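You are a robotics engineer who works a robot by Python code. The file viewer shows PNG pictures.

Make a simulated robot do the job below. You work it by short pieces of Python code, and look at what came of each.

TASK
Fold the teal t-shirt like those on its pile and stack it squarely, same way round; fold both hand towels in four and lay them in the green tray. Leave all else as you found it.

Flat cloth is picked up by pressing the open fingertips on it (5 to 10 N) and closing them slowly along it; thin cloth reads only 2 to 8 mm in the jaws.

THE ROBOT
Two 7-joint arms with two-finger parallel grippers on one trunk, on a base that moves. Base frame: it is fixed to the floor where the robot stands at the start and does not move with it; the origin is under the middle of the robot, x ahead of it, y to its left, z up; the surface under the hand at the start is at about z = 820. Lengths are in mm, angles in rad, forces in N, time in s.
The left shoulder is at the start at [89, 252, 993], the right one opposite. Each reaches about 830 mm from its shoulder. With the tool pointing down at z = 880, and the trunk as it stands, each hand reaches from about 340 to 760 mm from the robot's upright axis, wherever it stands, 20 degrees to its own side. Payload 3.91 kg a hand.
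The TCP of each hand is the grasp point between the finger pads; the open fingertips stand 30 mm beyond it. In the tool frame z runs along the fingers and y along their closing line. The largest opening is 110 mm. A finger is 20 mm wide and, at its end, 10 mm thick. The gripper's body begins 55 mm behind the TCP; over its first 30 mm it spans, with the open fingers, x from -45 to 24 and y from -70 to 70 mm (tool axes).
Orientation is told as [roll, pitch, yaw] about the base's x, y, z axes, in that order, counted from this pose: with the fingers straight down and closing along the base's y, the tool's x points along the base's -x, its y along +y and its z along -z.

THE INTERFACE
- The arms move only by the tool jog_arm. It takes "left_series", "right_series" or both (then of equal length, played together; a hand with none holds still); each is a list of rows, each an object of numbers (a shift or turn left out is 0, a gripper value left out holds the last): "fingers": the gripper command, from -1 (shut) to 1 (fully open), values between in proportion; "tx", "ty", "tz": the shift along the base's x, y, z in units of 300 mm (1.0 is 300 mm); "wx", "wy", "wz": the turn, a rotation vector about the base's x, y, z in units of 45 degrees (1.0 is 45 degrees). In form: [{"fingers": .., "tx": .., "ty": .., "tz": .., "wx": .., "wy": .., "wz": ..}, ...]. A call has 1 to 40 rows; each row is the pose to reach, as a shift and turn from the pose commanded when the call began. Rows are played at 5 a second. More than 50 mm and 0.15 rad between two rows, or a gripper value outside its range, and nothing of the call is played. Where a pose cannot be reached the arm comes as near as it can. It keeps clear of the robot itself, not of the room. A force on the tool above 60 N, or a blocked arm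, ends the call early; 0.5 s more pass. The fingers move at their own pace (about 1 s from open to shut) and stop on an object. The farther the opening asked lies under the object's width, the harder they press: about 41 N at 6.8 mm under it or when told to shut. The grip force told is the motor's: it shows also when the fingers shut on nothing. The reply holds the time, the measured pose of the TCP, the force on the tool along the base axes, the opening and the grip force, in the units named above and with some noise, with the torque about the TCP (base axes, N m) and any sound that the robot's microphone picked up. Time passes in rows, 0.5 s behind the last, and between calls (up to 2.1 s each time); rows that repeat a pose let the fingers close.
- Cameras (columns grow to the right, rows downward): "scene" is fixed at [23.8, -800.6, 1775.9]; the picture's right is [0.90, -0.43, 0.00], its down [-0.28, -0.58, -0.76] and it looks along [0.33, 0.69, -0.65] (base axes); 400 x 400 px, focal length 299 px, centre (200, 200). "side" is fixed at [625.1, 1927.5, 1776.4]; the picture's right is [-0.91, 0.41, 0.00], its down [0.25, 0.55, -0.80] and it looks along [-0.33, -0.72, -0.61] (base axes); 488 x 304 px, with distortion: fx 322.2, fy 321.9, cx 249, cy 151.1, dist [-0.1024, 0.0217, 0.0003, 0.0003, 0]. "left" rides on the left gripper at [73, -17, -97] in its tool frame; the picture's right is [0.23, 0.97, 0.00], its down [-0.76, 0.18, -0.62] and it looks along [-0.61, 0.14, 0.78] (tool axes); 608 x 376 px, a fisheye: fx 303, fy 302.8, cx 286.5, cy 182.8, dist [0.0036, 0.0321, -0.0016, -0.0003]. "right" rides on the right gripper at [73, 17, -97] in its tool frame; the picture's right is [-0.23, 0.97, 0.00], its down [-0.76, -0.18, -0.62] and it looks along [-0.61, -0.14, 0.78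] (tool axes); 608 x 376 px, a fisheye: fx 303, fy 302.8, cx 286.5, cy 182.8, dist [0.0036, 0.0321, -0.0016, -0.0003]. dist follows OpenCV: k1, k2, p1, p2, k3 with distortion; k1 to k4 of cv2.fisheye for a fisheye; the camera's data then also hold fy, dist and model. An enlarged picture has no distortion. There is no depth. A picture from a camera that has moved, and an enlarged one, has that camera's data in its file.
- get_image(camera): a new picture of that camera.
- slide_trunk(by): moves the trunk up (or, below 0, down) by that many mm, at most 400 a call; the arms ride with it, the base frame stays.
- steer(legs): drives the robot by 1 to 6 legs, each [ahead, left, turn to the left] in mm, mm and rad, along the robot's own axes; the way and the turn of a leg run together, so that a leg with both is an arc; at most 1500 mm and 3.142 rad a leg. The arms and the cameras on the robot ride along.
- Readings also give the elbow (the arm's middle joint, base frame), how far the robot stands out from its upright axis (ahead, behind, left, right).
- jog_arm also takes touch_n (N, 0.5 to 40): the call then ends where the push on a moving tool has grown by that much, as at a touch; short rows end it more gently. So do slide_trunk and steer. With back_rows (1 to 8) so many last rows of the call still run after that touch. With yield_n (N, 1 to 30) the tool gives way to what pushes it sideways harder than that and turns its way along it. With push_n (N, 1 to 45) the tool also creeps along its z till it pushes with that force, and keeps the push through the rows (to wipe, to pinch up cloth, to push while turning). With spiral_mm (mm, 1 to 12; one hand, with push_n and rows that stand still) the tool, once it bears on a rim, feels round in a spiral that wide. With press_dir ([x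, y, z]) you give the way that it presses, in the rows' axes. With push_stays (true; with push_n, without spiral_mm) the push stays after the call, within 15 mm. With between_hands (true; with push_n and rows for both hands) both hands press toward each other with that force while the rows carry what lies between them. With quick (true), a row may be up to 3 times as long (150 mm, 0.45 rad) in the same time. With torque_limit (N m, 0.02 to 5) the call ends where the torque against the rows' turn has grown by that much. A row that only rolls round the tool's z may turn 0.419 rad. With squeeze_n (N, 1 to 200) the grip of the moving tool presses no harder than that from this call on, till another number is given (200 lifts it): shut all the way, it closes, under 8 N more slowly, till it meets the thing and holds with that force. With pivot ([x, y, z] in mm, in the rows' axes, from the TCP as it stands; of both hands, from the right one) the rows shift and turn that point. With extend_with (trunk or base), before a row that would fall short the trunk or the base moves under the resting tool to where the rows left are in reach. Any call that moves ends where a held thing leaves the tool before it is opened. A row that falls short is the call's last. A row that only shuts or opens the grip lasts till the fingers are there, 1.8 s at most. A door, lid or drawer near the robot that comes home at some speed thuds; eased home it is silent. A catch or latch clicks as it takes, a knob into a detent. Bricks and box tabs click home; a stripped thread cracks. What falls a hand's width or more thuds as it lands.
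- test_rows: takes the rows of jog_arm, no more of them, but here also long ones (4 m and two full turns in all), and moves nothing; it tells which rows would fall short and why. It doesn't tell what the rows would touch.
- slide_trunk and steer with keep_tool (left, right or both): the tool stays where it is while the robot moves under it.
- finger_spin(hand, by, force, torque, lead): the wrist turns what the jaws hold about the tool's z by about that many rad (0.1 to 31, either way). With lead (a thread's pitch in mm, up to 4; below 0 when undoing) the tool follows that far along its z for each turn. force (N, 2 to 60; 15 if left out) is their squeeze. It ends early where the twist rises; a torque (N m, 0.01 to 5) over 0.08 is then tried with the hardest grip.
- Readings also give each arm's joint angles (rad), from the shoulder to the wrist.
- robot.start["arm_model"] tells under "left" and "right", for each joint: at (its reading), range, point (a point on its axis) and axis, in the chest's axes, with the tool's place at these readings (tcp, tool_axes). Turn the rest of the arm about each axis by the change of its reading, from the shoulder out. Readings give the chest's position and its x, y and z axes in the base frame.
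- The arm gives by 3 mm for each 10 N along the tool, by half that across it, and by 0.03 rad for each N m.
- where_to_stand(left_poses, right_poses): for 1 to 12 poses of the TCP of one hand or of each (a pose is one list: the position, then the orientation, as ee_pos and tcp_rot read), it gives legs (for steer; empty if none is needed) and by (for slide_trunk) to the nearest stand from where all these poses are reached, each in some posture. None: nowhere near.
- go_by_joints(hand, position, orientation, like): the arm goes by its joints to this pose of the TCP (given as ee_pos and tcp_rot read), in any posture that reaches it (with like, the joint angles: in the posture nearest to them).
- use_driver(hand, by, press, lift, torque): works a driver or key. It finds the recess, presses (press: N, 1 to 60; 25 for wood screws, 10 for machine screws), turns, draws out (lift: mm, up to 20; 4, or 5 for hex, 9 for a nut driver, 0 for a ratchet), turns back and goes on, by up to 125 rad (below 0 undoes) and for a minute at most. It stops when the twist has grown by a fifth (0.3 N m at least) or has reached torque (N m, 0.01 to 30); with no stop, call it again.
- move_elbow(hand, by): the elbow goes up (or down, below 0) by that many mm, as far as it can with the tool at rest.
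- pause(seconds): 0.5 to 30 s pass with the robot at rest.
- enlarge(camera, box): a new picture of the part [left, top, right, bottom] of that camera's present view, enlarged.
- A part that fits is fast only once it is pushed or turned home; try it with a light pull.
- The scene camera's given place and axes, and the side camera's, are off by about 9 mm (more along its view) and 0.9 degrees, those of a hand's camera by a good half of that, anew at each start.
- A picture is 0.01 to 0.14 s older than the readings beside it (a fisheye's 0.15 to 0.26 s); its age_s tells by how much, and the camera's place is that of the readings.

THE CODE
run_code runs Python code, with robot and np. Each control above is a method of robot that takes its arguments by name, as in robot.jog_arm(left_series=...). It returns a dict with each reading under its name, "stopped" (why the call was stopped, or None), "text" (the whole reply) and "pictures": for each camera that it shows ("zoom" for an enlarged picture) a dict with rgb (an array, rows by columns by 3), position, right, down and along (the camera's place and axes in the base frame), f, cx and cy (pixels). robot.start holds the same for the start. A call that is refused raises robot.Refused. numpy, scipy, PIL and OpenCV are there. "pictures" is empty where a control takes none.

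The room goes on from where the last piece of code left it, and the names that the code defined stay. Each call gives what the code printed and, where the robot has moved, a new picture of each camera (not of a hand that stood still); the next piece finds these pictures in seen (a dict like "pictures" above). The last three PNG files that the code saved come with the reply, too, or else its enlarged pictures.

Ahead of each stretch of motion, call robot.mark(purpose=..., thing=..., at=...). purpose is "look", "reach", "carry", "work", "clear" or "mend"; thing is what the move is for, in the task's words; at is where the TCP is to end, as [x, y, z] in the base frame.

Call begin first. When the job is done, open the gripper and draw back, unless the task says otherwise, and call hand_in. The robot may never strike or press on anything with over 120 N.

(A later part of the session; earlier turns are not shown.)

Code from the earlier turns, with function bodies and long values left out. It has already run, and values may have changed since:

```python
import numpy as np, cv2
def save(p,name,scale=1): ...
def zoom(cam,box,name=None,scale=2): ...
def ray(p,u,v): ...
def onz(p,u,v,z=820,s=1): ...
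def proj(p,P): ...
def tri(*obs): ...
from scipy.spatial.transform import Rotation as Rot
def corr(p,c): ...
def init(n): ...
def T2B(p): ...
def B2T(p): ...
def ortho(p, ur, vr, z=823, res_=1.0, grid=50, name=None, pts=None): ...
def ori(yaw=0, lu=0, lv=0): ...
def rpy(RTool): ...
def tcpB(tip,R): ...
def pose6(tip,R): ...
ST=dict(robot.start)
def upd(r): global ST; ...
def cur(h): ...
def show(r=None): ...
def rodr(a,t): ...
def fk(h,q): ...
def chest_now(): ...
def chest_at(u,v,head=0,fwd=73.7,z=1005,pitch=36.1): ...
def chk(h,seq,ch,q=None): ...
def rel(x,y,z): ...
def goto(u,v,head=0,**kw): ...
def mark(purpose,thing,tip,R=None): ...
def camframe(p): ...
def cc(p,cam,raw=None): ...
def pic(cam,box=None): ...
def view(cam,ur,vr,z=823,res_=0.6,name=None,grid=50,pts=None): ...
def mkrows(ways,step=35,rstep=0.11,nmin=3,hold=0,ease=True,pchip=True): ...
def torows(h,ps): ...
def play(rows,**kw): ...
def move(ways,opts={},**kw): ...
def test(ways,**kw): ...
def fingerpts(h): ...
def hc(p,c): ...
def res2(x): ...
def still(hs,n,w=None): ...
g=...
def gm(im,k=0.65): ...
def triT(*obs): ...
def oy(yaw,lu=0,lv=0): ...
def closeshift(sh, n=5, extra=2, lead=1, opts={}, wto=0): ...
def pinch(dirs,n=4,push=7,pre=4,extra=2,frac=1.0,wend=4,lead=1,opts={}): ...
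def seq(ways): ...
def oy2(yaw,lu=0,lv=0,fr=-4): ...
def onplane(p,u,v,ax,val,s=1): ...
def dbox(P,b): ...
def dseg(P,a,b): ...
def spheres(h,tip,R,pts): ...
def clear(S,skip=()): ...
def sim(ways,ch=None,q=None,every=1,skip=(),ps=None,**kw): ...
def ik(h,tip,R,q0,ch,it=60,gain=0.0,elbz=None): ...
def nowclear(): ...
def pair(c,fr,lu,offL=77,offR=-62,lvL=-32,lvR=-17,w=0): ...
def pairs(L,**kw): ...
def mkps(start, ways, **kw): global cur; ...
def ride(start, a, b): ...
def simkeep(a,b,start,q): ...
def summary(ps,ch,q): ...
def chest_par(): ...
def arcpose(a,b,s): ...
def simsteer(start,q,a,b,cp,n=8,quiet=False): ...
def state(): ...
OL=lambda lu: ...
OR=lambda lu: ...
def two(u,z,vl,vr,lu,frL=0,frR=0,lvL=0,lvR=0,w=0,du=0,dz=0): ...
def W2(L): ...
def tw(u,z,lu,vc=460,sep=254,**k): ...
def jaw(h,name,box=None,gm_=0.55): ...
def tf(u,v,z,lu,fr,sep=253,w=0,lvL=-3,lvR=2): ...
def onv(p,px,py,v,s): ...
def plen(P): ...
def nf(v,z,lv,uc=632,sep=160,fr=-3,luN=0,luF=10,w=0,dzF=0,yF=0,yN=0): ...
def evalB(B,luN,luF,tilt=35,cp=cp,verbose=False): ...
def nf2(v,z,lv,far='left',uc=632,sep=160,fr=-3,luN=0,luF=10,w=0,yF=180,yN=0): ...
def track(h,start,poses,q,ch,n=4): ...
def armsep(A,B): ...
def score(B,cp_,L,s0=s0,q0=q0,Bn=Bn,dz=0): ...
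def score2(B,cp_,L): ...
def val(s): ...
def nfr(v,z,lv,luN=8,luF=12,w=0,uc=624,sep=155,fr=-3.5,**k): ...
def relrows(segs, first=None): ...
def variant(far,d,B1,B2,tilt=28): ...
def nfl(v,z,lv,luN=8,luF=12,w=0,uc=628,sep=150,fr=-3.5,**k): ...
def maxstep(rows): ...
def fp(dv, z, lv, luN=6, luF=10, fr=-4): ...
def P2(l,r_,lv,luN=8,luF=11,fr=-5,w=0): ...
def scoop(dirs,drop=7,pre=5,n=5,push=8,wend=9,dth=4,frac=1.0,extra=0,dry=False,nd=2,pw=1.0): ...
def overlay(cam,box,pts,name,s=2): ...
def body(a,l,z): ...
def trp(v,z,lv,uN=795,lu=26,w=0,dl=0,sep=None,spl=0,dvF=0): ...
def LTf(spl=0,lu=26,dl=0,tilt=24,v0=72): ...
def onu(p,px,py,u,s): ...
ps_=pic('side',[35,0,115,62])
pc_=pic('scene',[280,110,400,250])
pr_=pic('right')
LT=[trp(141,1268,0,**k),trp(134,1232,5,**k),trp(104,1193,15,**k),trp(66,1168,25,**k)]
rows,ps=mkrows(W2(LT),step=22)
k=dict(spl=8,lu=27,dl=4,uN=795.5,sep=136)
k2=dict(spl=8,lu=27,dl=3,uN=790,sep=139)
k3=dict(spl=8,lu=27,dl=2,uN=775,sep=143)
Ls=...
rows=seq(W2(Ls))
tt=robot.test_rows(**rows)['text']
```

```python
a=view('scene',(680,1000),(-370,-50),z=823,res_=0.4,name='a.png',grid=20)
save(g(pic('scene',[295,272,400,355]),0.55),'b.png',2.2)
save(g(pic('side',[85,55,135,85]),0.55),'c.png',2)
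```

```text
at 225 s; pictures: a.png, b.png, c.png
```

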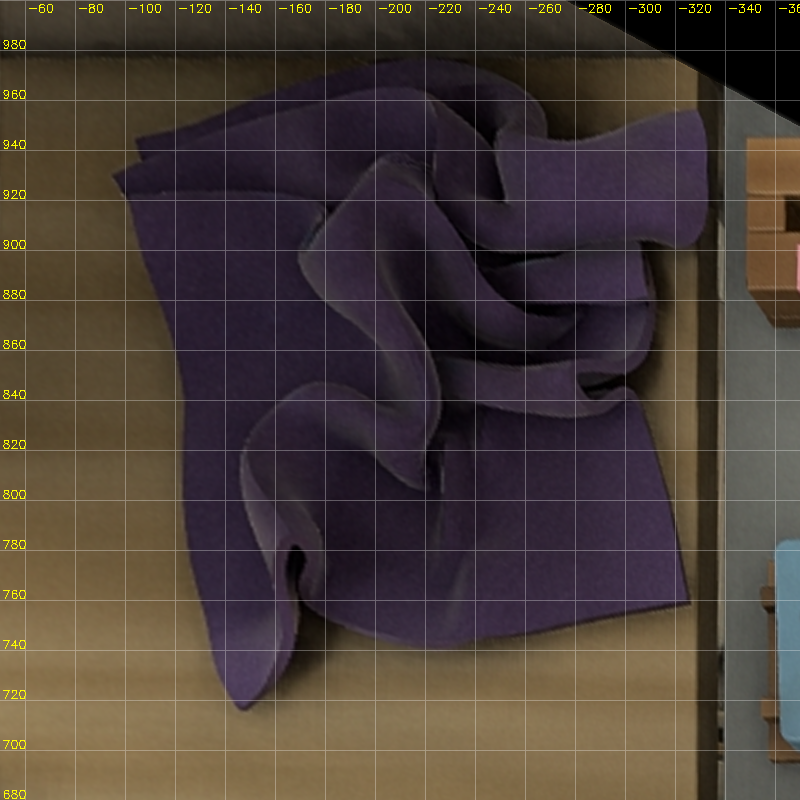

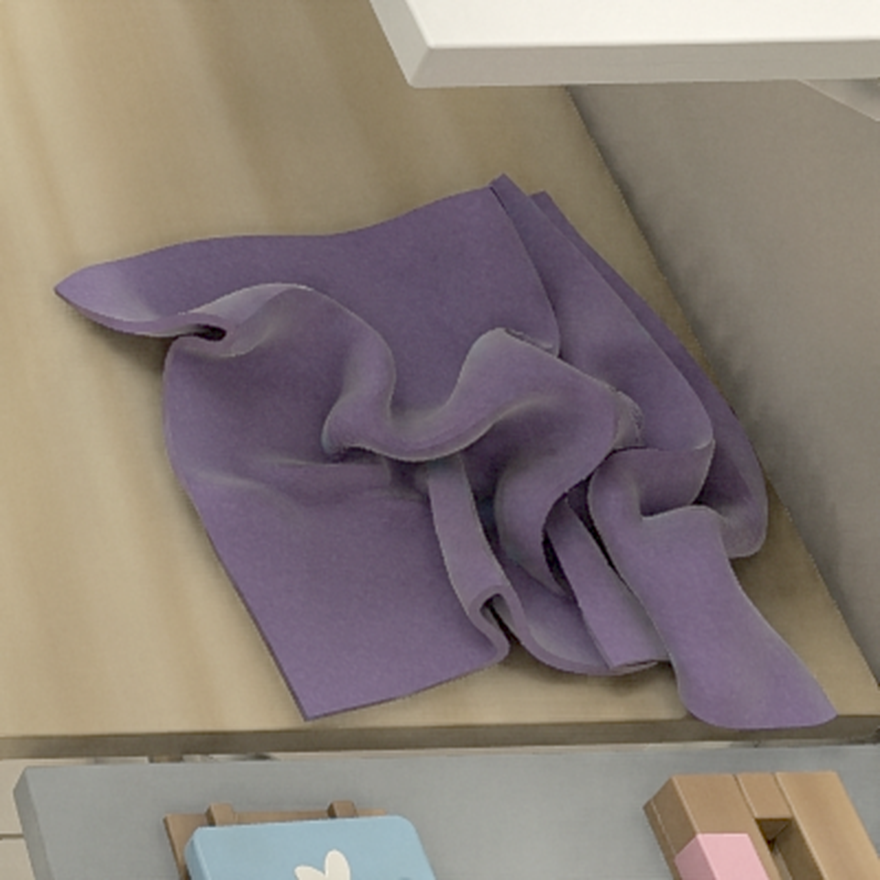

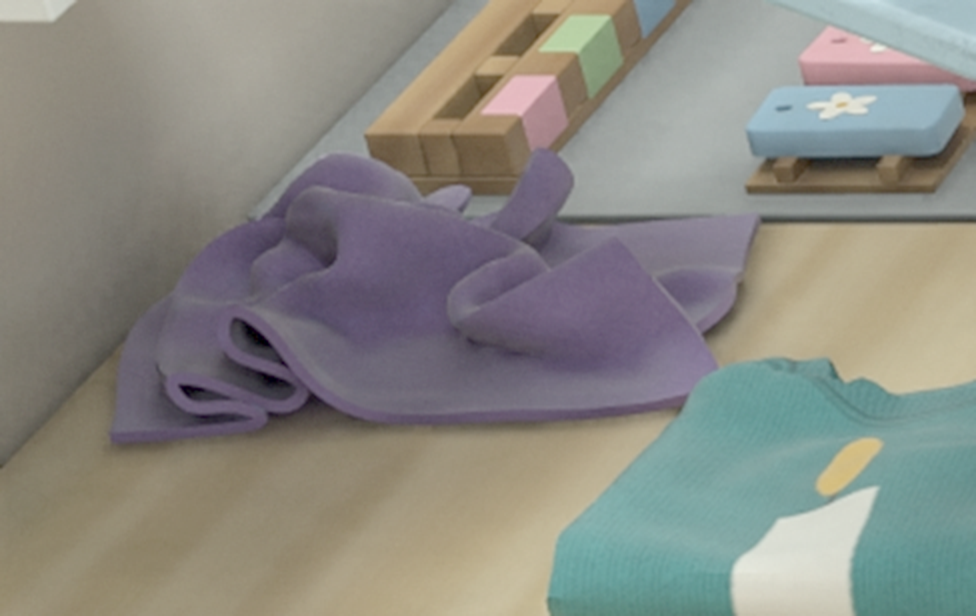

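```python
pc_=pic('scene',[295,272,400,355]); ps_=pic('side',[85,55,135,85])
print('pleat top',triT((pc_,205,312,2.2),(ps_,615,240,2)))
print('NR',triT((pc_,308,718,2.2),(ps_,760,216,2)), B2T(onz(pc_,308,718,821,2.2)))
print('NL',B2T(onz(pc_,55,291,822,2.2)))
Bn,cp=chest_par(); s0={h:cur(h) for h in('left','right')}; q0={h:np.array(ST[h+'_joint angles']) for h in s0}
Bp=(240,-235,0)
def pp(l,r_,lu,frL=10,frR=10,lvL=-6,lvR=4,w=0): return (np.array(l,float),oy2(90,lu,lvL,frL),w),(np.array(r_,float),oy2(90,lu,lvR,frR),w)
A=[(Bp,pp((640,-140,1100),(640,-315,1100),30,5,5)),(Bp,pp((705,-152,920),(725,-305,920),22)),(Bp,pp((730,-154,822),(768,-303,820),6)),(Bp,pp((700,-125,985),(702,-340,985),40,3,3)),(Bp,pp((705,-105,1300),(705,-355,1300),62,0,0))]
print('A',robot.test_rows(**seq(relrows(A)))['text'])
for ub in (90,130):
    Bl=(ub,466,0)
    C=A[:1]+A[-1:]+[(Bl,tw(515,1232,60)),(Bl,tw(665,1072,40)),(Bl,tw(785,972,32)),(Bl,tw(632,928,37)),(Bl,tw(546,839,41))]
    print('C',ub,robot.test_rows(**seq(relrows(C)))['text'])
for ub in (180,210):
    B1=(ub,514,-8);B2=(ub-6,430,-8)
    D=[(B1,P2((704,575,925),(552,585,925),-5,5,10,-4)),(B1,P2((704,573,826),(555,594,824),-8,5,9,-4)),(B1,P2((698,493,905),(550,512,905),6,6,10,-4)),(B2,P2((692,412,905),(544,432,905),6,6,10,-4)),(B2,P2((688,348,852),(542,372,848),35,9,12)),(B2,P2((688,311,878),(542,335,874),29,8,11)),(B2,P2((689,323,826),(550,353,824),10,6,7,-10)),(B2,P2((692,344,830),(554,375,828),21,6,7,-10))]
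    print('D',ub,robot.test_rows(**seq(relrows(D)))['text'])
```

```text
pleat top (array([ 758.4, -184.7,  869.5]), [3.2, 3.2])
NR (array([ 759.3, -325.3,  823.5]), [0.2, 0.2]) [ 760.6 -324.1  821. ]
NL [ 716.4 -146.6  822. ]
A every row is in reach
C 90 every row is in reach
C 130 left hand would fall short: row 3 (row 3: joint 4 at its end (1 is at the shoulder); short by 21.0 mm and 0.017 rad; another posture of the arm reaches the last pose; with extend_with the robot looks for a place from which the rows are in reach)
right hand would fall short: row 3 (row 3: joint 4 at its end (1 is at the shoulder); short by 24.0 mm and 0.017 rad; another posture of the arm reaches the last pose; with extend_with the robot looks for a place from which the rows are in reach)
D 180 left hand would fall short: row 5, 6, 7 (row 5: the arm would meet the robot's body; short by 18.0 mm and 0.087 rad; the last pose is in reach with the trunk moved by -50.0 mm; with extend_with the robot looks for a place from which the rows are in reach)
D 210 left hand would fall short: row 5, 6, 7 (row 5: the arm would meet the robot's body; short by 11.0 mm and 0.052 rad; another posture of the arm reaches the last pose; with extend_with the robot looks for a place from which the rows are in reach)
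at 225 s; pictures: scene, side, 685_zoom.png, 687_zoom.png
```

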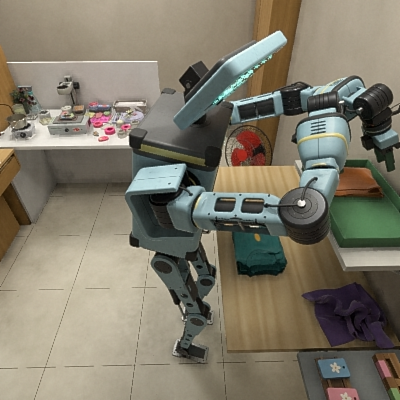

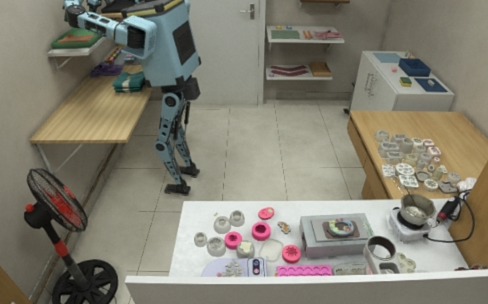

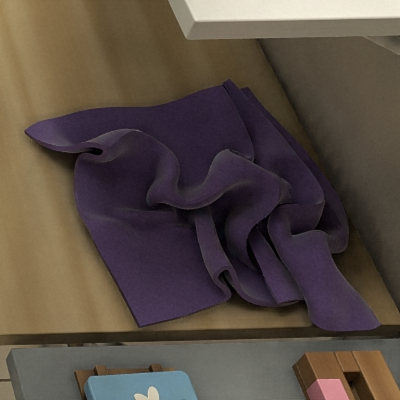

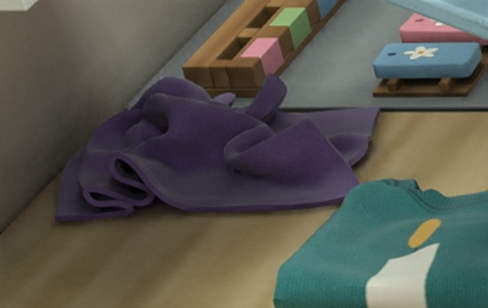

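```python
for B1,B2 in [((205,490,-6),(198,390,-6)),((205,480,-8),(198,380,-8)),((190,470,-4),(183,370,-4))]:
    D=[(B1,P2((704,575,925),(552,585,925),-5,5,10,-4)),(B1,P2((704,573,826),(555,594,824),-8,5,9,-4)),(B1,P2((698,503,885),(550,522,895),6,6,10,-4)),(B2,P2((692,403,885),(544,422,895),6,6,10,-4)),(B2,P2((688,348,852),(542,372,848),35,9,12)),(B2,P2((688,311,878),(542,335,874),29,8,11)),(B2,P2((689,323,826),(550,353,824),10,6,7,-10)),(B2,P2((692,344,830),(554,375,828),21,6,7,-10))]
    print('D',B1,robot.test_rows(**seq(relrows(D)))['text'])
# way to the purple towel: hands first (over the tray, drawing back and turning), then the drive
hover=pp((668,-140,1235),(672,-318,1235),45,6,6,w=38)
W=relrows([(Bp,hover)]); print({h:W[h][0][0].round() for h in W})
rows,ps=mkrows(W,step=35,rstep=0.115); print(maxstep(rows),len(rows['left_series']),robot.test_rows(**rows)['text']); q=sim(None,ps=ps,every=2)
P=simsteer({h:W[h][0] for h in W},q,Bn,Bp,cp)
DN=[pp((668,-144,1080),(680,-314,1080),38,8,8,w=37),pp((690,-150,960),(712,-308,960),27,w=36),pp((716,-154,880),(750,-305,880),13,w=36),pp((730,-154,824),(768,-303,822),6,w=36)]
q=sim(None,ps=mkps(P,W2(DN),step=35),q=q,ch=chest_at(*Bp,**cp),every=1,skip=('table',))
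```

```text
D (205, 490, -6) left hand would fall short: row 6 (row 6: the arm would meet the robot's body; short by 8.0 mm and 0.017 rad; another posture of the arm reaches the last pose; with extend_with the robot looks for a place from which the rows are in reach)
D (205, 480, -8) right hand would fall short: row 2 (row 2: the arm would meet the robot's body; short by 57.0 mm and 0.035 rad; another posture of the arm reaches the last pose; with extend_with the robot looks for a place from which the rows are in reach)
D (190, 470, -4) left hand would fall short: row 6 (row 6: the arm would meet the robot's body; short by 11.0 mm and 0.035 rad; another posture of the arm reaches the last pose; with extend_with the robot looks for a place from which the rows are in reach)
right hand would fall short: row 2 (row 2: the arm would meet the robot's body; short by 31.0 mm and 0.017 rad; another posture of the arm reaches the last pose; with extend_with the robot looks for a place from which the rows are in reach)
{'left': array([ 768.,  115., 1235.]), 'right': array([ 733.,  -59., 1235.])}
(np.float64(12.1), 0.104) 18 every row is in reach
 | l [ 916   12 1265] err 0/0 elb [ 705  300 1355] clr 40 cam-wall | r [ 774    9 1265] err 0/0 elb [ 571 -279 1338] clr 149 body-tray | arms -5 fore/body
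 | l [ 899   23 1261] err 0/0 elb [ 707  319 1356] clr 60 cam-wall | r [ 770    1 1261] err 0/0 elb [ 567 -284 1341] clr 150 body-tray | arms 3 fore/body
 | l [ 880   36 1258] err 0/0 elb [ 709  340 1358] clr 86 cam-wall | r [ 764   -7 1258] err 0/0 elb [ 563 -290 1344] clr 143 body-tray | arms 1 body/body
 | l [ 862   49 1254] err 0/0 elb [ 708  359 1360] clr 112 body-tray | r [ 759  -16 1254] err 0/0 elb [ 558 -298 1346] clr 136 body-tray | arms -0 body/body
 | l [ 843   63 1250] err 0/0 elb [ 707  378 1364] clr 101 body-tray | r [ 754  -25 1250] err 0/0 elb [ 552 -307 1347] clr 131 body-tray | arms -2 body/body
 | l [ 824   76 1246] err 0/0 elb [ 704  395 1367] clr 93 body-tray | r [ 749  -33 1246] err 0/0 elb [ 545 -316 1348] clr 127 body-tray | arms 9 body/body
 | l [ 805   89 1243] err 0/0 elb [ 700  413 1370] clr 90 body-tray | r [ 744  -42 1243] err 0/0 elb [ 537 -327 1348] clr 124 body-tray | arms 35 body/body
 | l [ 787  102 1239] err 0/0 elb [ 696  430 1373] clr 91 body-tray | r [ 738  -51 1239] err 0/0 elb [ 528 -339 1347] clr 123 body-tray | arms 43 cam/body
 | l [ 770  114 1235] err 0/0 elb [ 691  446 1375] clr 95 body-tray | r [ 734  -58 1235] err 0/0 elb [ 519 -350 1346] clr 123 body-tray | arms 54 cam/body
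 | l [ 768  115 1235] err 0/0 elb [ 690  448 1375] clr 95 body-tray | r [ 733  -59 1235] err 0/0 elb [ 517 -352 1346] clr 123 body-tray | arms 56 cam/body
steer [314.  73. -11.] | l [ 752.   85. 1235.] clr 106 body-tray | r [ 722.  -91. 1235.] clr 131 body-tray
steer [300.  30.  -9.] | l [ 738.   54. 1235.] clr 117 body-tray | r [ 713. -123. 1235.] clr 139 body-tray
steer [287. -14.  -8.] | l [ 724.   22. 1235.] clr 129 body-tray | r [ 704. -155. 1235.] clr 145 body-tray
steer [275. -57.  -6.] | l [ 711.  -10. 1235.] clr 138 body-tray | r [ 695. -187. 1235.] clr 150 body-tray
steer [ 265. -101.   -5.] | l [ 699.  -42. 1235.] clr 146 body-tray | r [ 688. -220. 1235.] clr 157 body-tray
steer [ 255. -146.   -3.] | l [ 688.  -74. 1235.] clr 155 body-tray | r [ 682. -252. 1235.] clr 166 body-tray
steer [ 247. -190.   -2.] | l [ 677. -107. 1235.] clr 162 body-tray | r [ 677. -285. 1235.] clr 179 elbow-shelf2
steer [ 240. -235.    0.] | l [ 668. -140. 1235.] clr 170 body-tray | r [ 672. -318. 1235.] clr 176 elbow-shelf2
   steer worst (106, 'body-tray', 'left', np.float64(0.125))
 | l [ 668 -140 1227] err 0/0 elb [ 522  168 1371] clr 164 body-tray | r [ 672 -318 1227] err 0/0 elb [ 526 -651 1341] clr 172 elbow-shelf2 | arms 56 cam/body
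 | l [ 668 -141 1201] err 0/0 elb [ 527  167 1359] clr 146 body-tray | r [ 672 -317 1201] err 0/0 elb [ 529 -652 1328] clr 162 elbow-shelf2 | arms 55 cam/body
 | l [ 668 -141 1168] err 0/0 elb [ 534  166 1342] clr 120 body-tray | r [ 674 -317 1168] err 0/0 elb [ 532 -654 1310] clr 150 elbow-shelf2 | arms 54 cam/body
 | l [ 668 -142 1135] err 0/0 elb [ 540  164 1325] clr 98 body-tray | r [ 676 -316 1135] err 0/0 elb [ 535 -654 1293] clr 124 body-shelf | arms 52 cam/body
 | l [ 668 -143 1102] err 0/0 elb [ 544  162 1307] clr 81 body-tray | r [ 678 -315 1102] err 0/0 elb [ 537 -654 1275] clr 99 body-shelf | arms 51 cam/body
 | l [ 668 -144 1069] err 0/0 elb [ 548  160 1289] clr 71 body-tray | r [ 681 -314 1069] err 0/0 elb [ 538 -653 1258] clr 76 body-shelf | arms 50 cam/body
 | l [ 672 -146 1036] err 0/0 elb [ 551  157 1270] clr 57 body-shelf | r [ 688 -312 1036] err 0/0 elb [ 539 -650 1242] clr 56 body-shelf | arms 48 cam/body
 | l [ 679 -148 1004] err 0/0 elb [ 552  155 1253] clr 44 body-shelf | r [ 697 -310 1004] err 0/0 elb [ 541 -645 1228] clr 42 body-shelf | arms 45 cam/body
 | l [ 687 -149  972] err 0/0 elb [ 553  152 1237] clr 37 body-shelf | r [ 708 -309  972] err 0/0 elb [ 544 -638 1215] clr 35 body-shelf | arms 42 cam/body
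 | l [ 695 -151  942] err 0/0 elb [ 554  147 1222] clr 37 body-shelf | r [ 719 -307  942] err 0/0 elb [ 547 -627 1204] clr 34 body-shelf | arms 40 cam/body
 | l [ 705 -153  913] err 0/0 elb [ 555  141 1209] clr 47 body-shelf | r [ 734 -306  913] err 0/0 elb [ 553 -610 1194] clr 47 fore-shelf | arms 37 cam/body
 | l [ 715 -154  884] err 0/0 elb [ 556  132 1195] clr 22 fore-shelf | r [ 748 -305  884] err 0/0 elb [ 558 -589 1182] clr 29 fore-shelf | arms 36 cam/body
 | l [ 723 -154  854] err 0/0 elb [ 557  121 1179] clr 15 fore-shelf | r [ 759 -304  853] err 0/0 elb [ 561 -567 1167] clr 31 fore-shelf | arms 35 cam/body
 | l [ 728 -154  832] err 0/0 elb [ 556  111 1166] clr 16 fore-shelf | r [ 766 -303  830] err 0/0 elb [ 561 -548 1153] clr 43 fore-shelf | arms 34 cam/body
 | l [ 730 -154  824] err 0/0 elb [ 556  108 1162] clr 17 fore-shelf | r [ 768 -303  822] err 0/0 elb [ 561 -542 1149] clr 49 fore-shelf | arms 34 cam/body
at 225 s; pictures: scene, side
```

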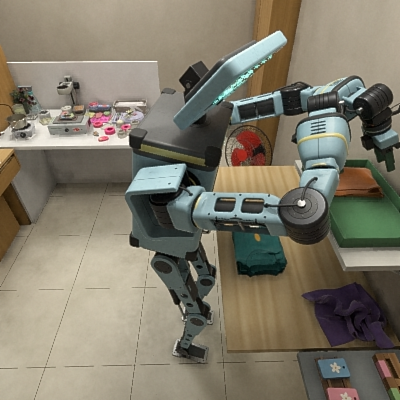

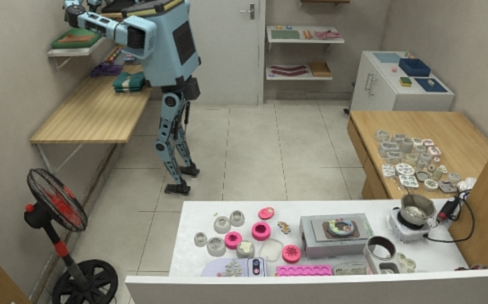

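```python
Bp=(140,-235,0)
P=simsteer(s0,q0,Bn,Bp,cp)
hover=pp((668,-143,1090),(682,-314,1090),36,8,8,w=36)
mid=[( (P['left'][0]*0.55+hover[0][0]*0.45)+[-10,0,40],Rot.from_rotvec(0.5*Rot.from_matrix(hover[0][1]@P['left'][1].T).as_rotvec()).as_matrix()@P['left'][1],40),
     ( (P['right'][0]*0.55+hover[1][0]*0.45)+[-10,0,40],Rot.from_rotvec(0.5*Rot.from_matrix(hover[1][1]@P['right'][1].T).as_rotvec()).as_matrix()@P['right'][1],40)]
q=sim(None,ps=mkps(P,W2([mid,hover]),step=35),q=q0,ch=chest_at(*Bp,**cp),every=2)
print(robot.test_rows(**seq(relrows([(Bp,mid),(Bp,hover)])))['text'])
cpm=dict(fwd=51.7,z=1122.5,pitch=28.7)
st={'left':(hover[0][0]-[0,0,132],hover[0][1],36),'right':(hover[1][0]-[0,0,132],hover[1][1],36)}
q=simkeep(Bp,Bp,{},q)
DN=[pp((712,-153,885),(745,-306,885),15,w=36),pp((730,-154,824),(768,-303,822),6,w=36)]
q=sim(None,ps=mkps(st,W2(DN),step=30),q=q,ch=chest_at(*Bp,**cpm),every=1,skip=('table',))
```

```text
steer [302.  74. -11.] | l [ 893.  -15. 1265.] clr 64 cam-wall | r [ 750.  -19. 1265.] clr 152 body-tray
steer [275.  32.  -9.] | l [ 868.  -41. 1265.] clr 89 cam-wall | r [ 726.  -49. 1265.] clr 157 body-tray
steer [249. -11.  -8.] | l [ 845.  -68. 1265.] clr 113 cam-wall | r [ 702.  -79. 1265.] clr 166 body-tray
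steer [225. -55.  -6.] | l [ 822.  -95. 1265.] clr 137 cam-wall | r [ 679. -111. 1265.] clr 175 body-tray
steer [202. -99.  -5.] | l [ 799. -123. 1265.] clr 140 body-tray | r [ 658. -142. 1265.] clr 184 body-tray
steer [ 180. -144.   -3.] | l [ 778. -151. 1265.] clr 143 body-tray | r [ 637. -175. 1265.] clr 198 body-tray
steer [ 159. -189.   -2.] | l [ 757. -180. 1265.] clr 149 body-tray | r [ 617. -208. 1265.] clr 216 body-tray
steer [ 140. -235.    0.] | l [ 737. -210. 1265.] clr 157 body-tray | r [ 598. -241. 1265.] clr 225 elbow-shelf2
   steer worst (64, 'cam-wall', 'left', np.float64(0.125))
 | l [ 736 -209 1265] err 0/0 elb [ 466   25 1355] clr 158 body-tray | r [ 598 -242 1265] err 0/0 elb [ 461 -567 1338] clr 226 elbow-shelf2 | arms -5 fore/body
 | l [ 726 -203 1262] err 0/0 elb [ 466   40 1355] clr 159 body-tray | r [ 602 -249 1262] err 0/0 elb [ 460 -571 1339] clr 227 elbow-shelf2 | arms 2 fore/body
 | l [ 715 -196 1253] err 0/0 elb [ 465   56 1353] clr 156 body-tray | r [ 609 -257 1253] err 0/0 elb [ 459 -577 1337] clr 223 body-tray | arms 2 body/body
 | l [ 705 -188 1241] err 0/0 elb [ 463   73 1349] clr 150 body-tray | r [ 617 -265 1241] err 0/0 elb [ 458 -584 1332] clr 212 body-tray | arms -3 body/body
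 | l [ 696 -180 1226] err 0/0 elb [ 461   90 1344] clr 143 body-tray | r [ 626 -274 1226] err 0/0 elb [ 457 -593 1326] clr 200 body-tray | arms -1 body/body
 | l [ 688 -171 1205] err 0/0 elb [ 459  106 1337] clr 132 body-tray | r [ 636 -283 1205] err 0/0 elb [ 455 -603 1316] clr 183 body-tray | arms 10 body/body
 | l [ 681 -162 1174] err 0/0 elb [ 457  123 1325] clr 110 body-tray | r [ 650 -293 1174] err 0/0 elb [ 453 -614 1301] clr 158 body-tray | arms 32 body/body
 | l [ 674 -153 1134] err 0/0 elb [ 454  139 1310] clr 87 body-tray | r [ 665 -303 1134] err 0/0 elb [ 451 -625 1283] clr 122 body-shelf | arms 39 cam/body
 | l [ 669 -144 1096] err 0/0 elb [ 451  151 1295] clr 73 body-tray | r [ 680 -313 1096] err 0/0 elb [ 449 -633 1266] clr 89 body-shelf | arms 50 cam/body
 | l [ 668 -143 1090] err 0/0 elb [ 451  153 1293] clr 72 body-tray | r [ 682 -314 1090] err 0/0 elb [ 448 -633 1264] clr 85 body-shelf | arms 52 cam/body
every row is in reach
 | l [ 672 -144  954] err 0/0 elb [ 509  164 1132] clr 70 body-shelf | r [ 688 -313  954] err 0/0 elb [ 504 -644 1103] clr 68 body-shelf | arms 51 cam/body
 | l [ 682 -147  940] err 0/0 elb [ 511  159 1125] clr 59 body-shelf | r [ 703 -311  940] err 0/0 elb [ 509 -634 1101] clr 55 body-shelf | arms 47 cam/body
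 | l [ 695 -150  920] err 0/0 elb [ 515  152 1116] clr 50 body-shelf | r [ 722 -309  920] err 0/0 elb [ 516 -619 1096] clr 49 body-shelf | arms 42 cam/body
 | l [ 706 -152  898] err 0/0 elb [ 519  143 1105] clr 43 fore-shelf | r [ 737 -307  898] err 0/0 elb [ 522 -601 1089] clr 43 fore-shelf | arms 39 cam/body
 | l [ 716 -153  875] err 0/0 elb [ 521  134 1093] clr 22 fore-shelf | r [ 750 -305  875] err 0/0 elb [ 528 -583 1080] clr 30 fore-shelf | arms 37 cam/body
 | l [ 724 -154  851] err 0/0 elb [ 524  125 1080] clr 16 fore-shelf | r [ 760 -304  850] err 0/0 elb [ 532 -563 1070] clr 33 fore-shelf | arms 35 cam/body
 | l [ 729 -154  831] err 0/0 elb [ 525  118 1070] clr 24 fore-shelf | r [ 766 -303  829] err 0/0 elb [ 534 -548 1061] clr 44 fore-shelf | arms 34 cam/body
 | l [ 730 -154  824] err 0/0 elb [ 525  115 1066] clr 28 fore-shelf | r [ 768 -303  822] err 0/0 elb [ 534 -543 1058] clr 49 fore-shelf | arms 34 cam/body
at 225 s; pictures: scene, side
```

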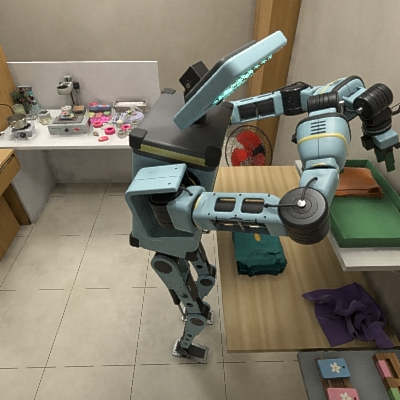

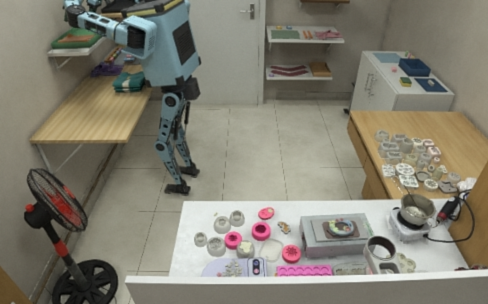

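```python
mark('reach','purple hand towel',hover[1][0]-[0,0,130],hover[1][1])
r=goto(*Bp); show(r); print(r['stopped'])
if r['stopped'] is None:
    for rs in (0.115,0.1,0.09):
        rows,ps=mkrows(W2([mid,hover]),step=35,rstep=rs)
        if maxstep(rows)[1]<0.148 and maxstep(rows)[0]<49: break
    tt=robot.test_rows(**rows)['text']; print(tt); summary(ps,chest_now(),{h:np.array(ST[h+'_joint angles']) for h in ps})
    if 'every row' in tt:
        r=play(rows); nowclear()
        r=upd(robot.slide_trunk(by=-130)); show(r); print(r['stopped']); nowclear()
        save(g(pic('left'),0.5),'a.png',1.5); save(g(pic('right'),0.5),'b.png',1.5)
```

```text
leg [-149.59, -369.89, 0.22]
left tip [ 740.1 -208.2 1263.6] z [0.49, 0.04, -0.87] w 45.6 gf 0.0 F [ 0.1  0.8 -0.2] elb [ 466.   22. 1354.] q [2.02, 0.11, -1.38, 1.13, -1.86, 1.65, 1.22]
right tip [ 599.9 -240.7 1264.6] z [0.41, 0.21, -0.89] w 45.6 gf 0.0 F [ 0.8 -0.3  0.3] elb [ 466. -568. 1338.] q [1.96, 0.33, -1.21, 1.74, 1.46, -1.68, 1.22]
t 228.6 base [ 141.8 -240.8] 0.5 chest [ 130.5 -238.8 1256.7]
None
every row is in reach
   worst (72, 'body-tray', 'left', 16) err 0 arms -5 {'left': [1.87, 0.51, -1.69, 1.91, -2.11, 1.38, 0.07], 'right': [1.76, 0.55, -1.57, 1.87, 1.03, -1.3, -0.28]}
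left tip [ 667.6 -144.1 1090.1] z [0.59, -0.0, -0.81] w 36.6 gf 0.1 F [-0.2  0.4  0.3] elb [ 449.  151. 1293.] q [1.87, 0.51, -1.7, 1.91, -2.1, 1.38, 0.08]
right tip [ 681.4 -315.3 1089.7] z [0.57, 0.14, -0.81] w 36.6 gf 0.0 F [ 1.7 -0.9  0.1] elb [ 453. -637. 1261.] q [1.76, 0.55, -1.56, 1.87, 1.03, -1.31, -0.29]
t 232.4 base [ 141.7 -241.1] 0.5 chest [ 130.4 -239.9 1256.3]
>> left joints allow a turn about the tool's z of: [3.316, -3.665]
>> right joints allow a turn about the tool's z of: [4.363, -3.142]
left clearance 72 body-tray
right clearance 86 body-shelf
left tip [ 667.2 -144.2  961. ] z [0.59, -0.0, -0.8] w 36.6 gf 0.0 F [-0.4  0.5  0.3] elb [ 506.  156. 1070.] q [1.91, 0.52, -1.31, 2.12, -2.25, 1.75, 0.04]
right tip [ 681.1 -314.4  960.9] z [0.57, 0.14, -0.81] w 36.6 gf 0.1 F [ 1.6 -0.6  0.1] elb [ 503. -628. 1026.] q [1.74, 0.51, -1.11, 2.09, 0.85, -1.71, -0.36]
t 234.6 base [ 141.7 -241.1] 0.5 chest [ 190.9 -239.3 1121.8]
None
left clearance 74 body-shelf
right clearance 73 body-shelf
at 235 s; pictures: scene, right, left, side, a.png, b.png
```

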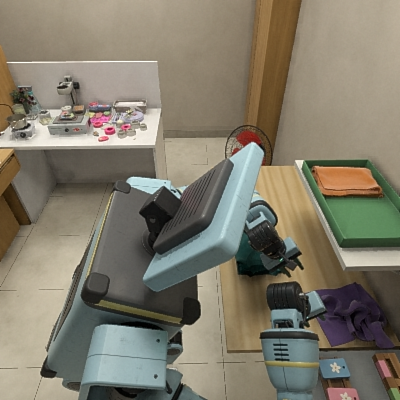

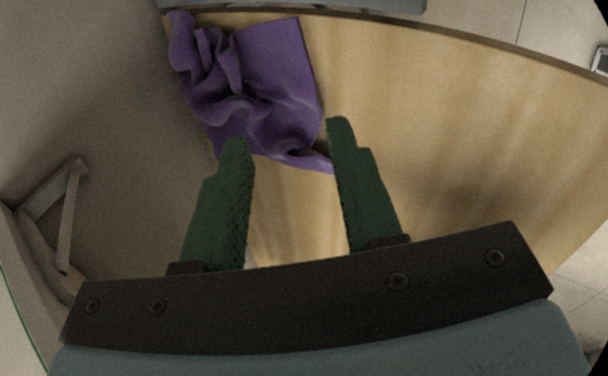

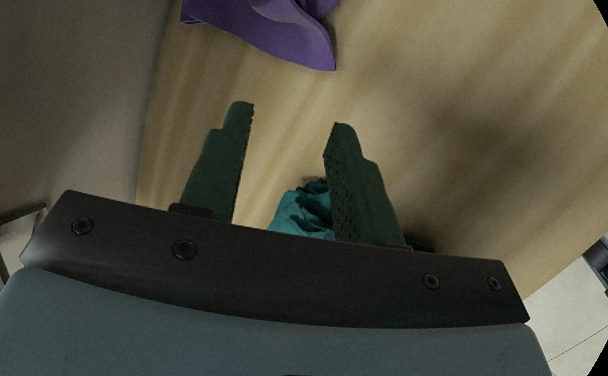

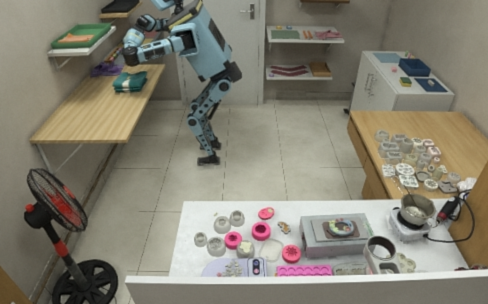

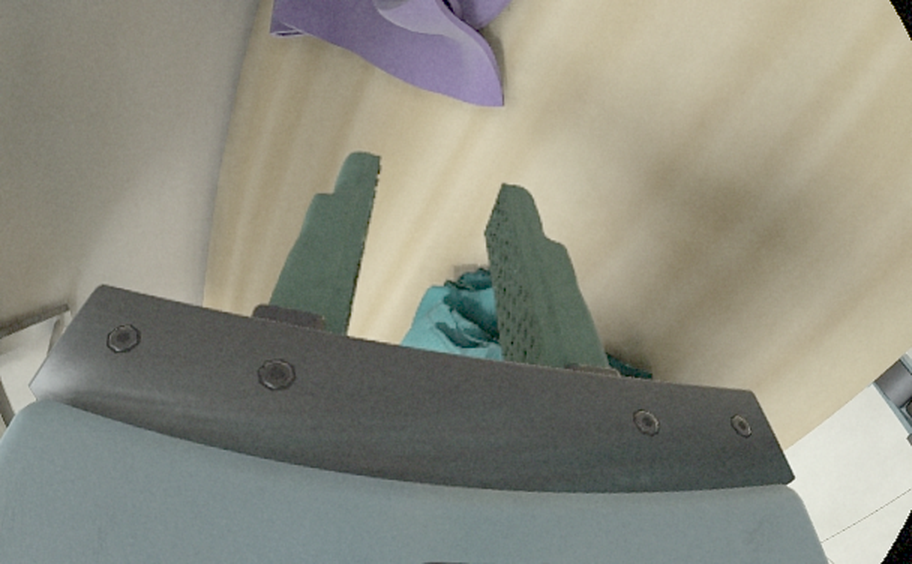

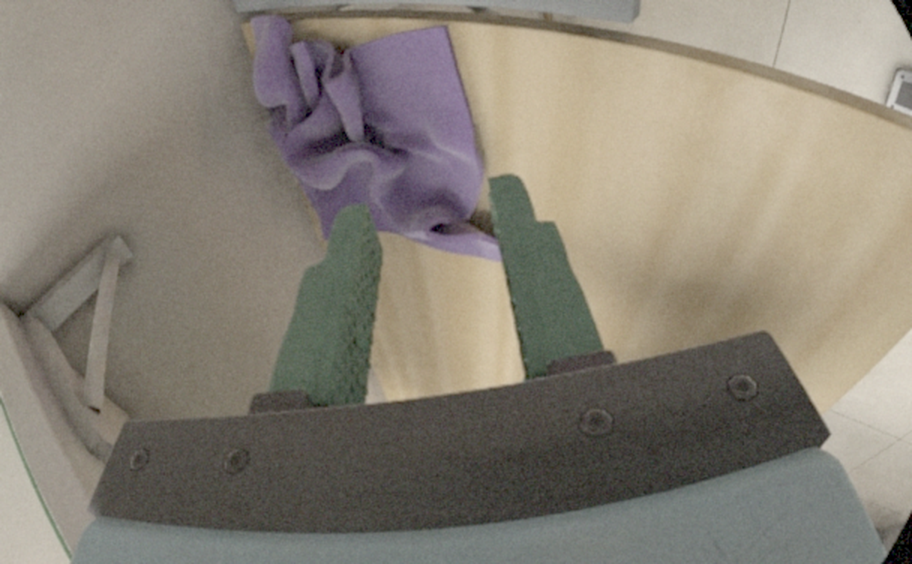

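```python
a=gm(view('left',(690,830),(-230,-90),z=821,res_=0.2,grid=10),0.55); save(a,'a.png')
b=gm(view('right',(710,850),(-350,-210),z=821,res_=0.2,grid=10),0.55); save(b,'b.png')
pl_=pic('left',[240,0,360,90]); save(g(pl_,0.5),'c.png',1.4)
```

```text
at 235 s; pictures: a.png, b.png, c.png
```

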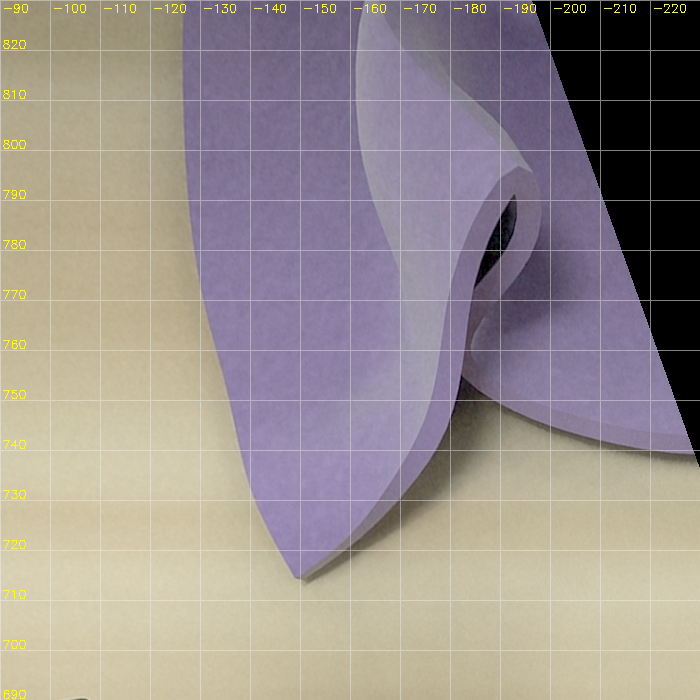

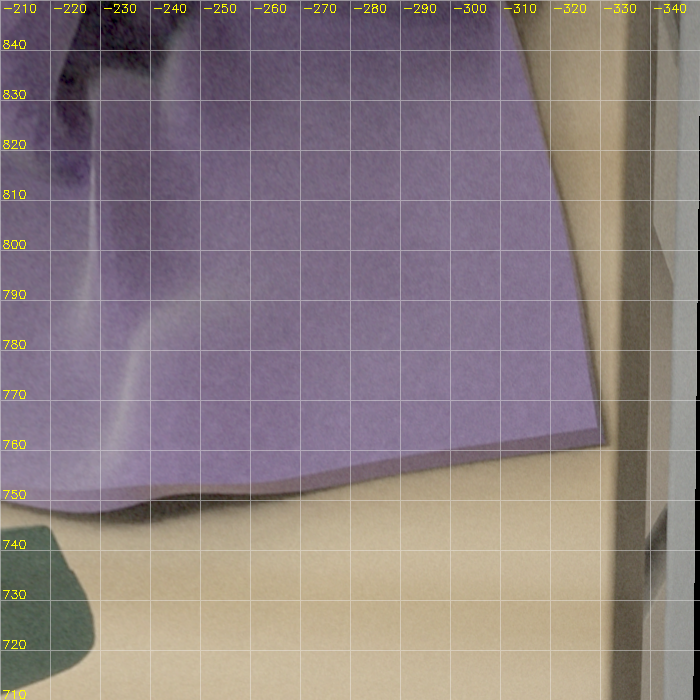

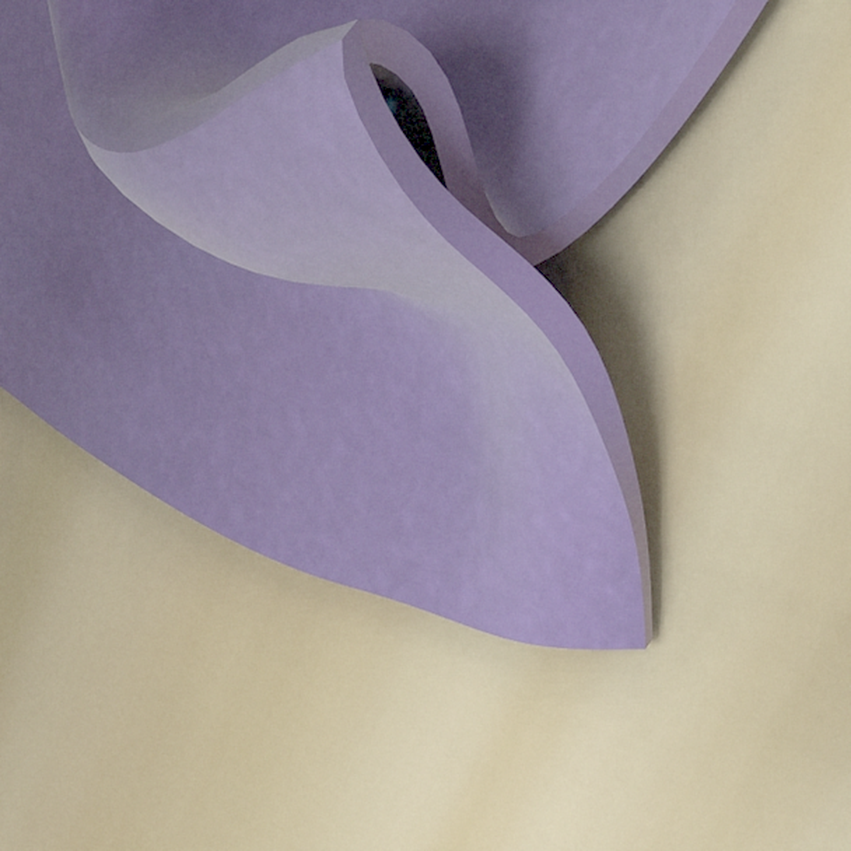

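```python
DN=[pp((696,-151,905),(730,-314,905),27,13,8,w=36),pp((721,-155,862),(760,-313,862),16,17,8,w=36),pp((731,-156.5,832),(772.8,-312.5,830),6.5,18,8,w=36)]
rows,ps=mkrows(W2(DN),step=25,rstep=0.1)
tt=robot.test_rows(**rows)['text']; print(tt,maxstep(rows)); q=sim(None,ps=ps,skip=('table',))
```

```text
every row is in reach (np.float64(24.9), 0.095)
 | l [ 669 -145  957] err 0/0 elb [ 505  154 1068] clr 73 body-shelf | r [ 685 -314  957] err 0/0 elb [ 503 -627 1024] clr 71 body-shelf | arms 51 cam/body
 | l [ 676 -147  943] err 0/0 elb [ 506  151 1062] clr 72 body-shelf | r [ 698 -314  943] err 0/0 elb [ 503 -625 1021] clr 67 body-shelf | arms 48 cam/body
 | l [ 685 -149  925] err 0/0 elb [ 507  145 1054] clr 68 body-shelf | r [ 714 -314  925] err 0/0 elb [ 504 -619 1017] clr 61 body-shelf | arms 45 cam/body
 | l [ 695 -151  907] err 0/0 elb [ 509  139 1047] clr 68 body-shelf | r [ 729 -314  907] err 0/0 elb [ 507 -610 1014] clr 64 body-shelf | arms 43 cam/body
 | l [ 707 -153  887] err 0/0 elb [ 510  130 1039] clr 64 fore-shelf | r [ 744 -314  887] err 0/0 elb [ 511 -598 1012] clr 60 fore-shelf | arms 41 cam/body
 | l [ 718 -155  868] err 0/0 elb [ 512  121 1033] clr 40 fore-shelf | r [ 757 -313  868] err 0/0 elb [ 517 -582 1012] clr 45 fore-shelf | arms 40 cam/body
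 | l [ 726 -156  849] err 0/0 elb [ 513  112 1026] clr 26 fore-shelf | r [ 766 -313  849] err 0/0 elb [ 522 -563 1013] clr 42 fore-shelf | arms 41 cam/body
 | l [ 730 -156  836] err 0/0 elb [ 514  105 1022] clr 22 fore-shelf | r [ 771 -313  835] err 0/0 elb [ 525 -547 1014] clr 47 fore-shelf | arms 42 cam/body
 | l [ 731 -156  832] err 0/0 elb [ 515  102 1020] clr 22 fore-shelf | r [ 773 -312  830] err 0/0 elb [ 526 -541 1015] clr 49 fore-shelf | arms 43 cam/body
at 235 s; pictures: scene, side
```

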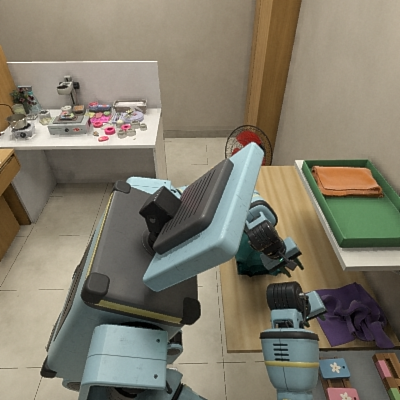

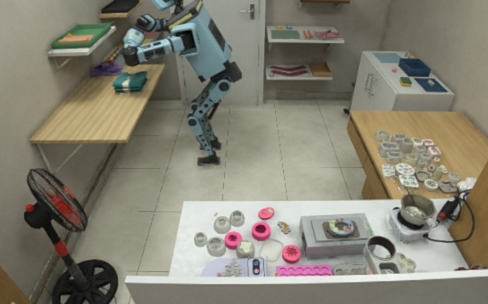

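```python
mark('reach','purple hand towel',(773,-312,820),DN[-1][1][1])
r=play(rows); nowclear()
save(g(pic('left',[180,20,420,240]),0.5),'a.png',1.3); save(g(pic('right',[180,20,420,240]),0.45),'b.png',1.3)
```

```text
left tip [ 731.5 -156.7  831.8] z [0.14, -0.06, -0.99] w 36.6 gf 0.1 F [-0.1  0.3 -0.2] elb [ 515.  102. 1019.] q [1.76, 0.35, -1.28, 1.44, -1.98, 1.57, -0.24]
right tip [ 773.  -313.8  829.3] z [0.1, 0.08, -0.99] w 36.6 gf 0.0 F [ 0.6 -0.8 -0.2] elb [ 526. -540. 1012.] q [1.73, 0.24, -1.16, 1.18, 1.1, -1.6, -0.87]
t 236.9 base [ 141.7 -241.1] 0.5 chest [ 190.9 -239.3 1121.8]
>> left joints allow a turn about the tool's z of: [2.793, -3.665]
>> right joints allow a turn about the tool's z of: [4.363, -2.094]
left clearance 22 fore-shelf
right clearance 49 fore-shelf
at 237 s; pictures: scene, right, left, side, a.png, b.png
```

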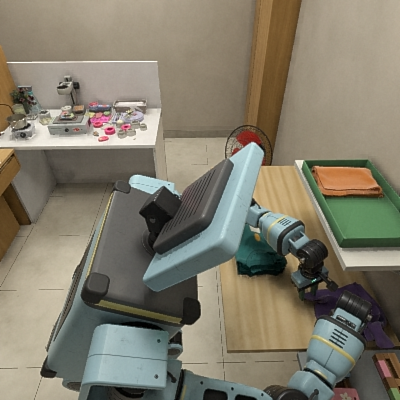

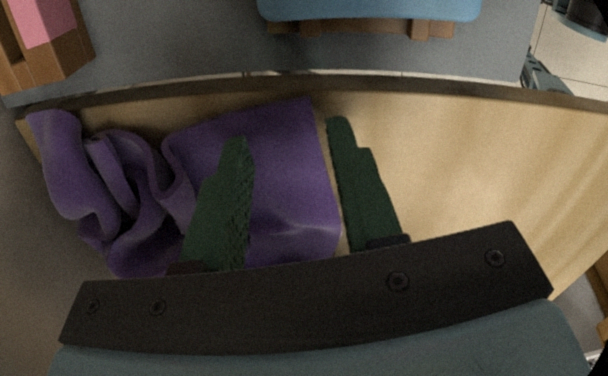

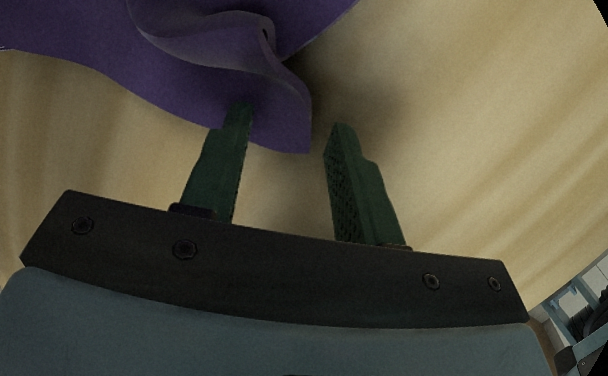

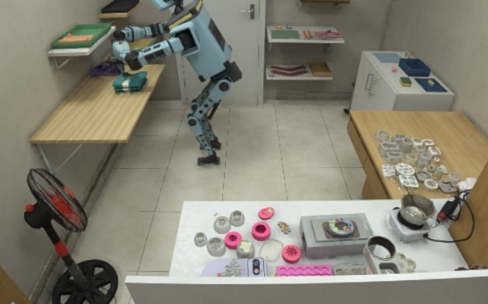

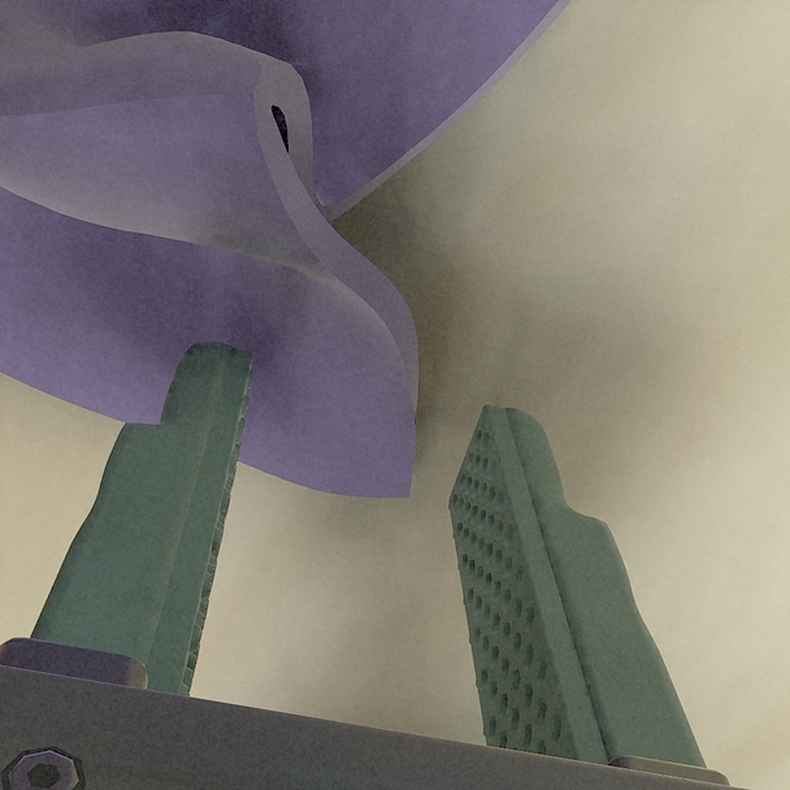

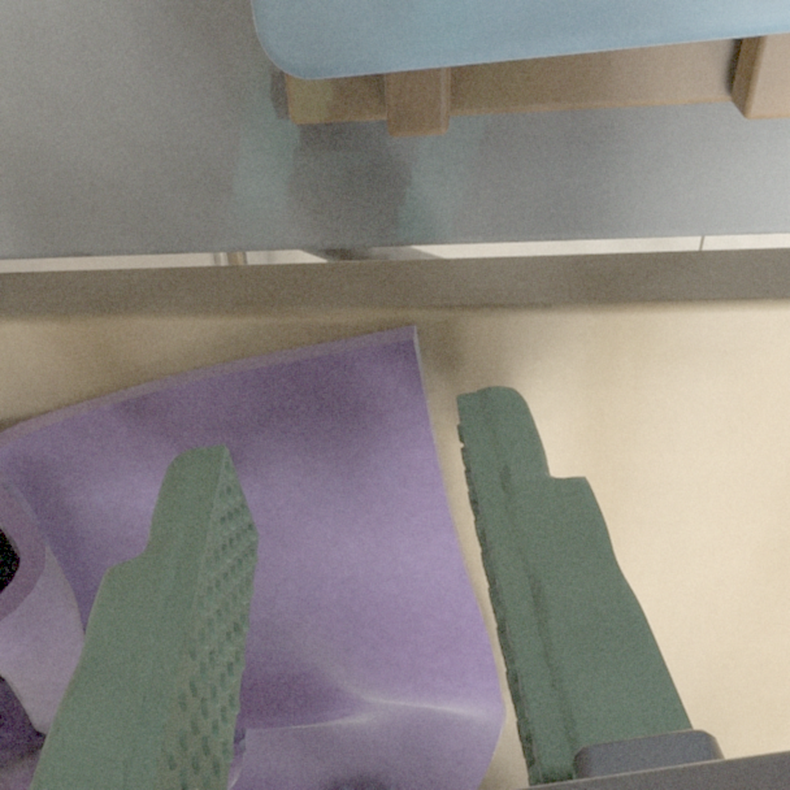

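```python
dd=lambda a:np.array([np.cos(np.radians(a)),np.sin(np.radians(a)),0])
r=scoop({'left':dd(18),'right':dd(8)},drop=8,pre=5,n=4,wend=5,dth=3,push=8,frac=0.95)
nowclear()
save(g(pic('left',[200,40,380,220]),0.5),'a.png',1.3); save(g(pic('right',[200,40,380,220]),0.45),'b.png',1.3)
```

```text
left tip [ 744.3 -151.8  820.9] z [0.19, -0.05, -0.98] w 4.0 gf 40.8 F [-1.2  0.3  7.1] elb [ 514.  101. 1016.] q [1.75, 0.35, -1.3, 1.42, -2.04, 1.52, -0.26]
right tip [ 787.4 -311.1  815.5] z [0.16, 0.09, -0.98] w 4.0 gf 41.0 F [-2.1 -1.2  9.6] elb [ 525. -536. 1005.] q [1.71, 0.23, -1.16, 1.14, 1.06, -1.52, -0.89]
t 239.4 base [ 141.7 -241.1] 0.5 chest [ 189.8 -239.6 1122.1]
>> left joints allow a turn about the tool's z of: [2.793, -3.665]
>> right joints allow a turn about the tool's z of: [4.538, -2.094]
left clearance 33 fore-shelf
right clearance 61 fore-shelf
at 239 s; pictures: scene, right, left, side, a.png, b.png
```

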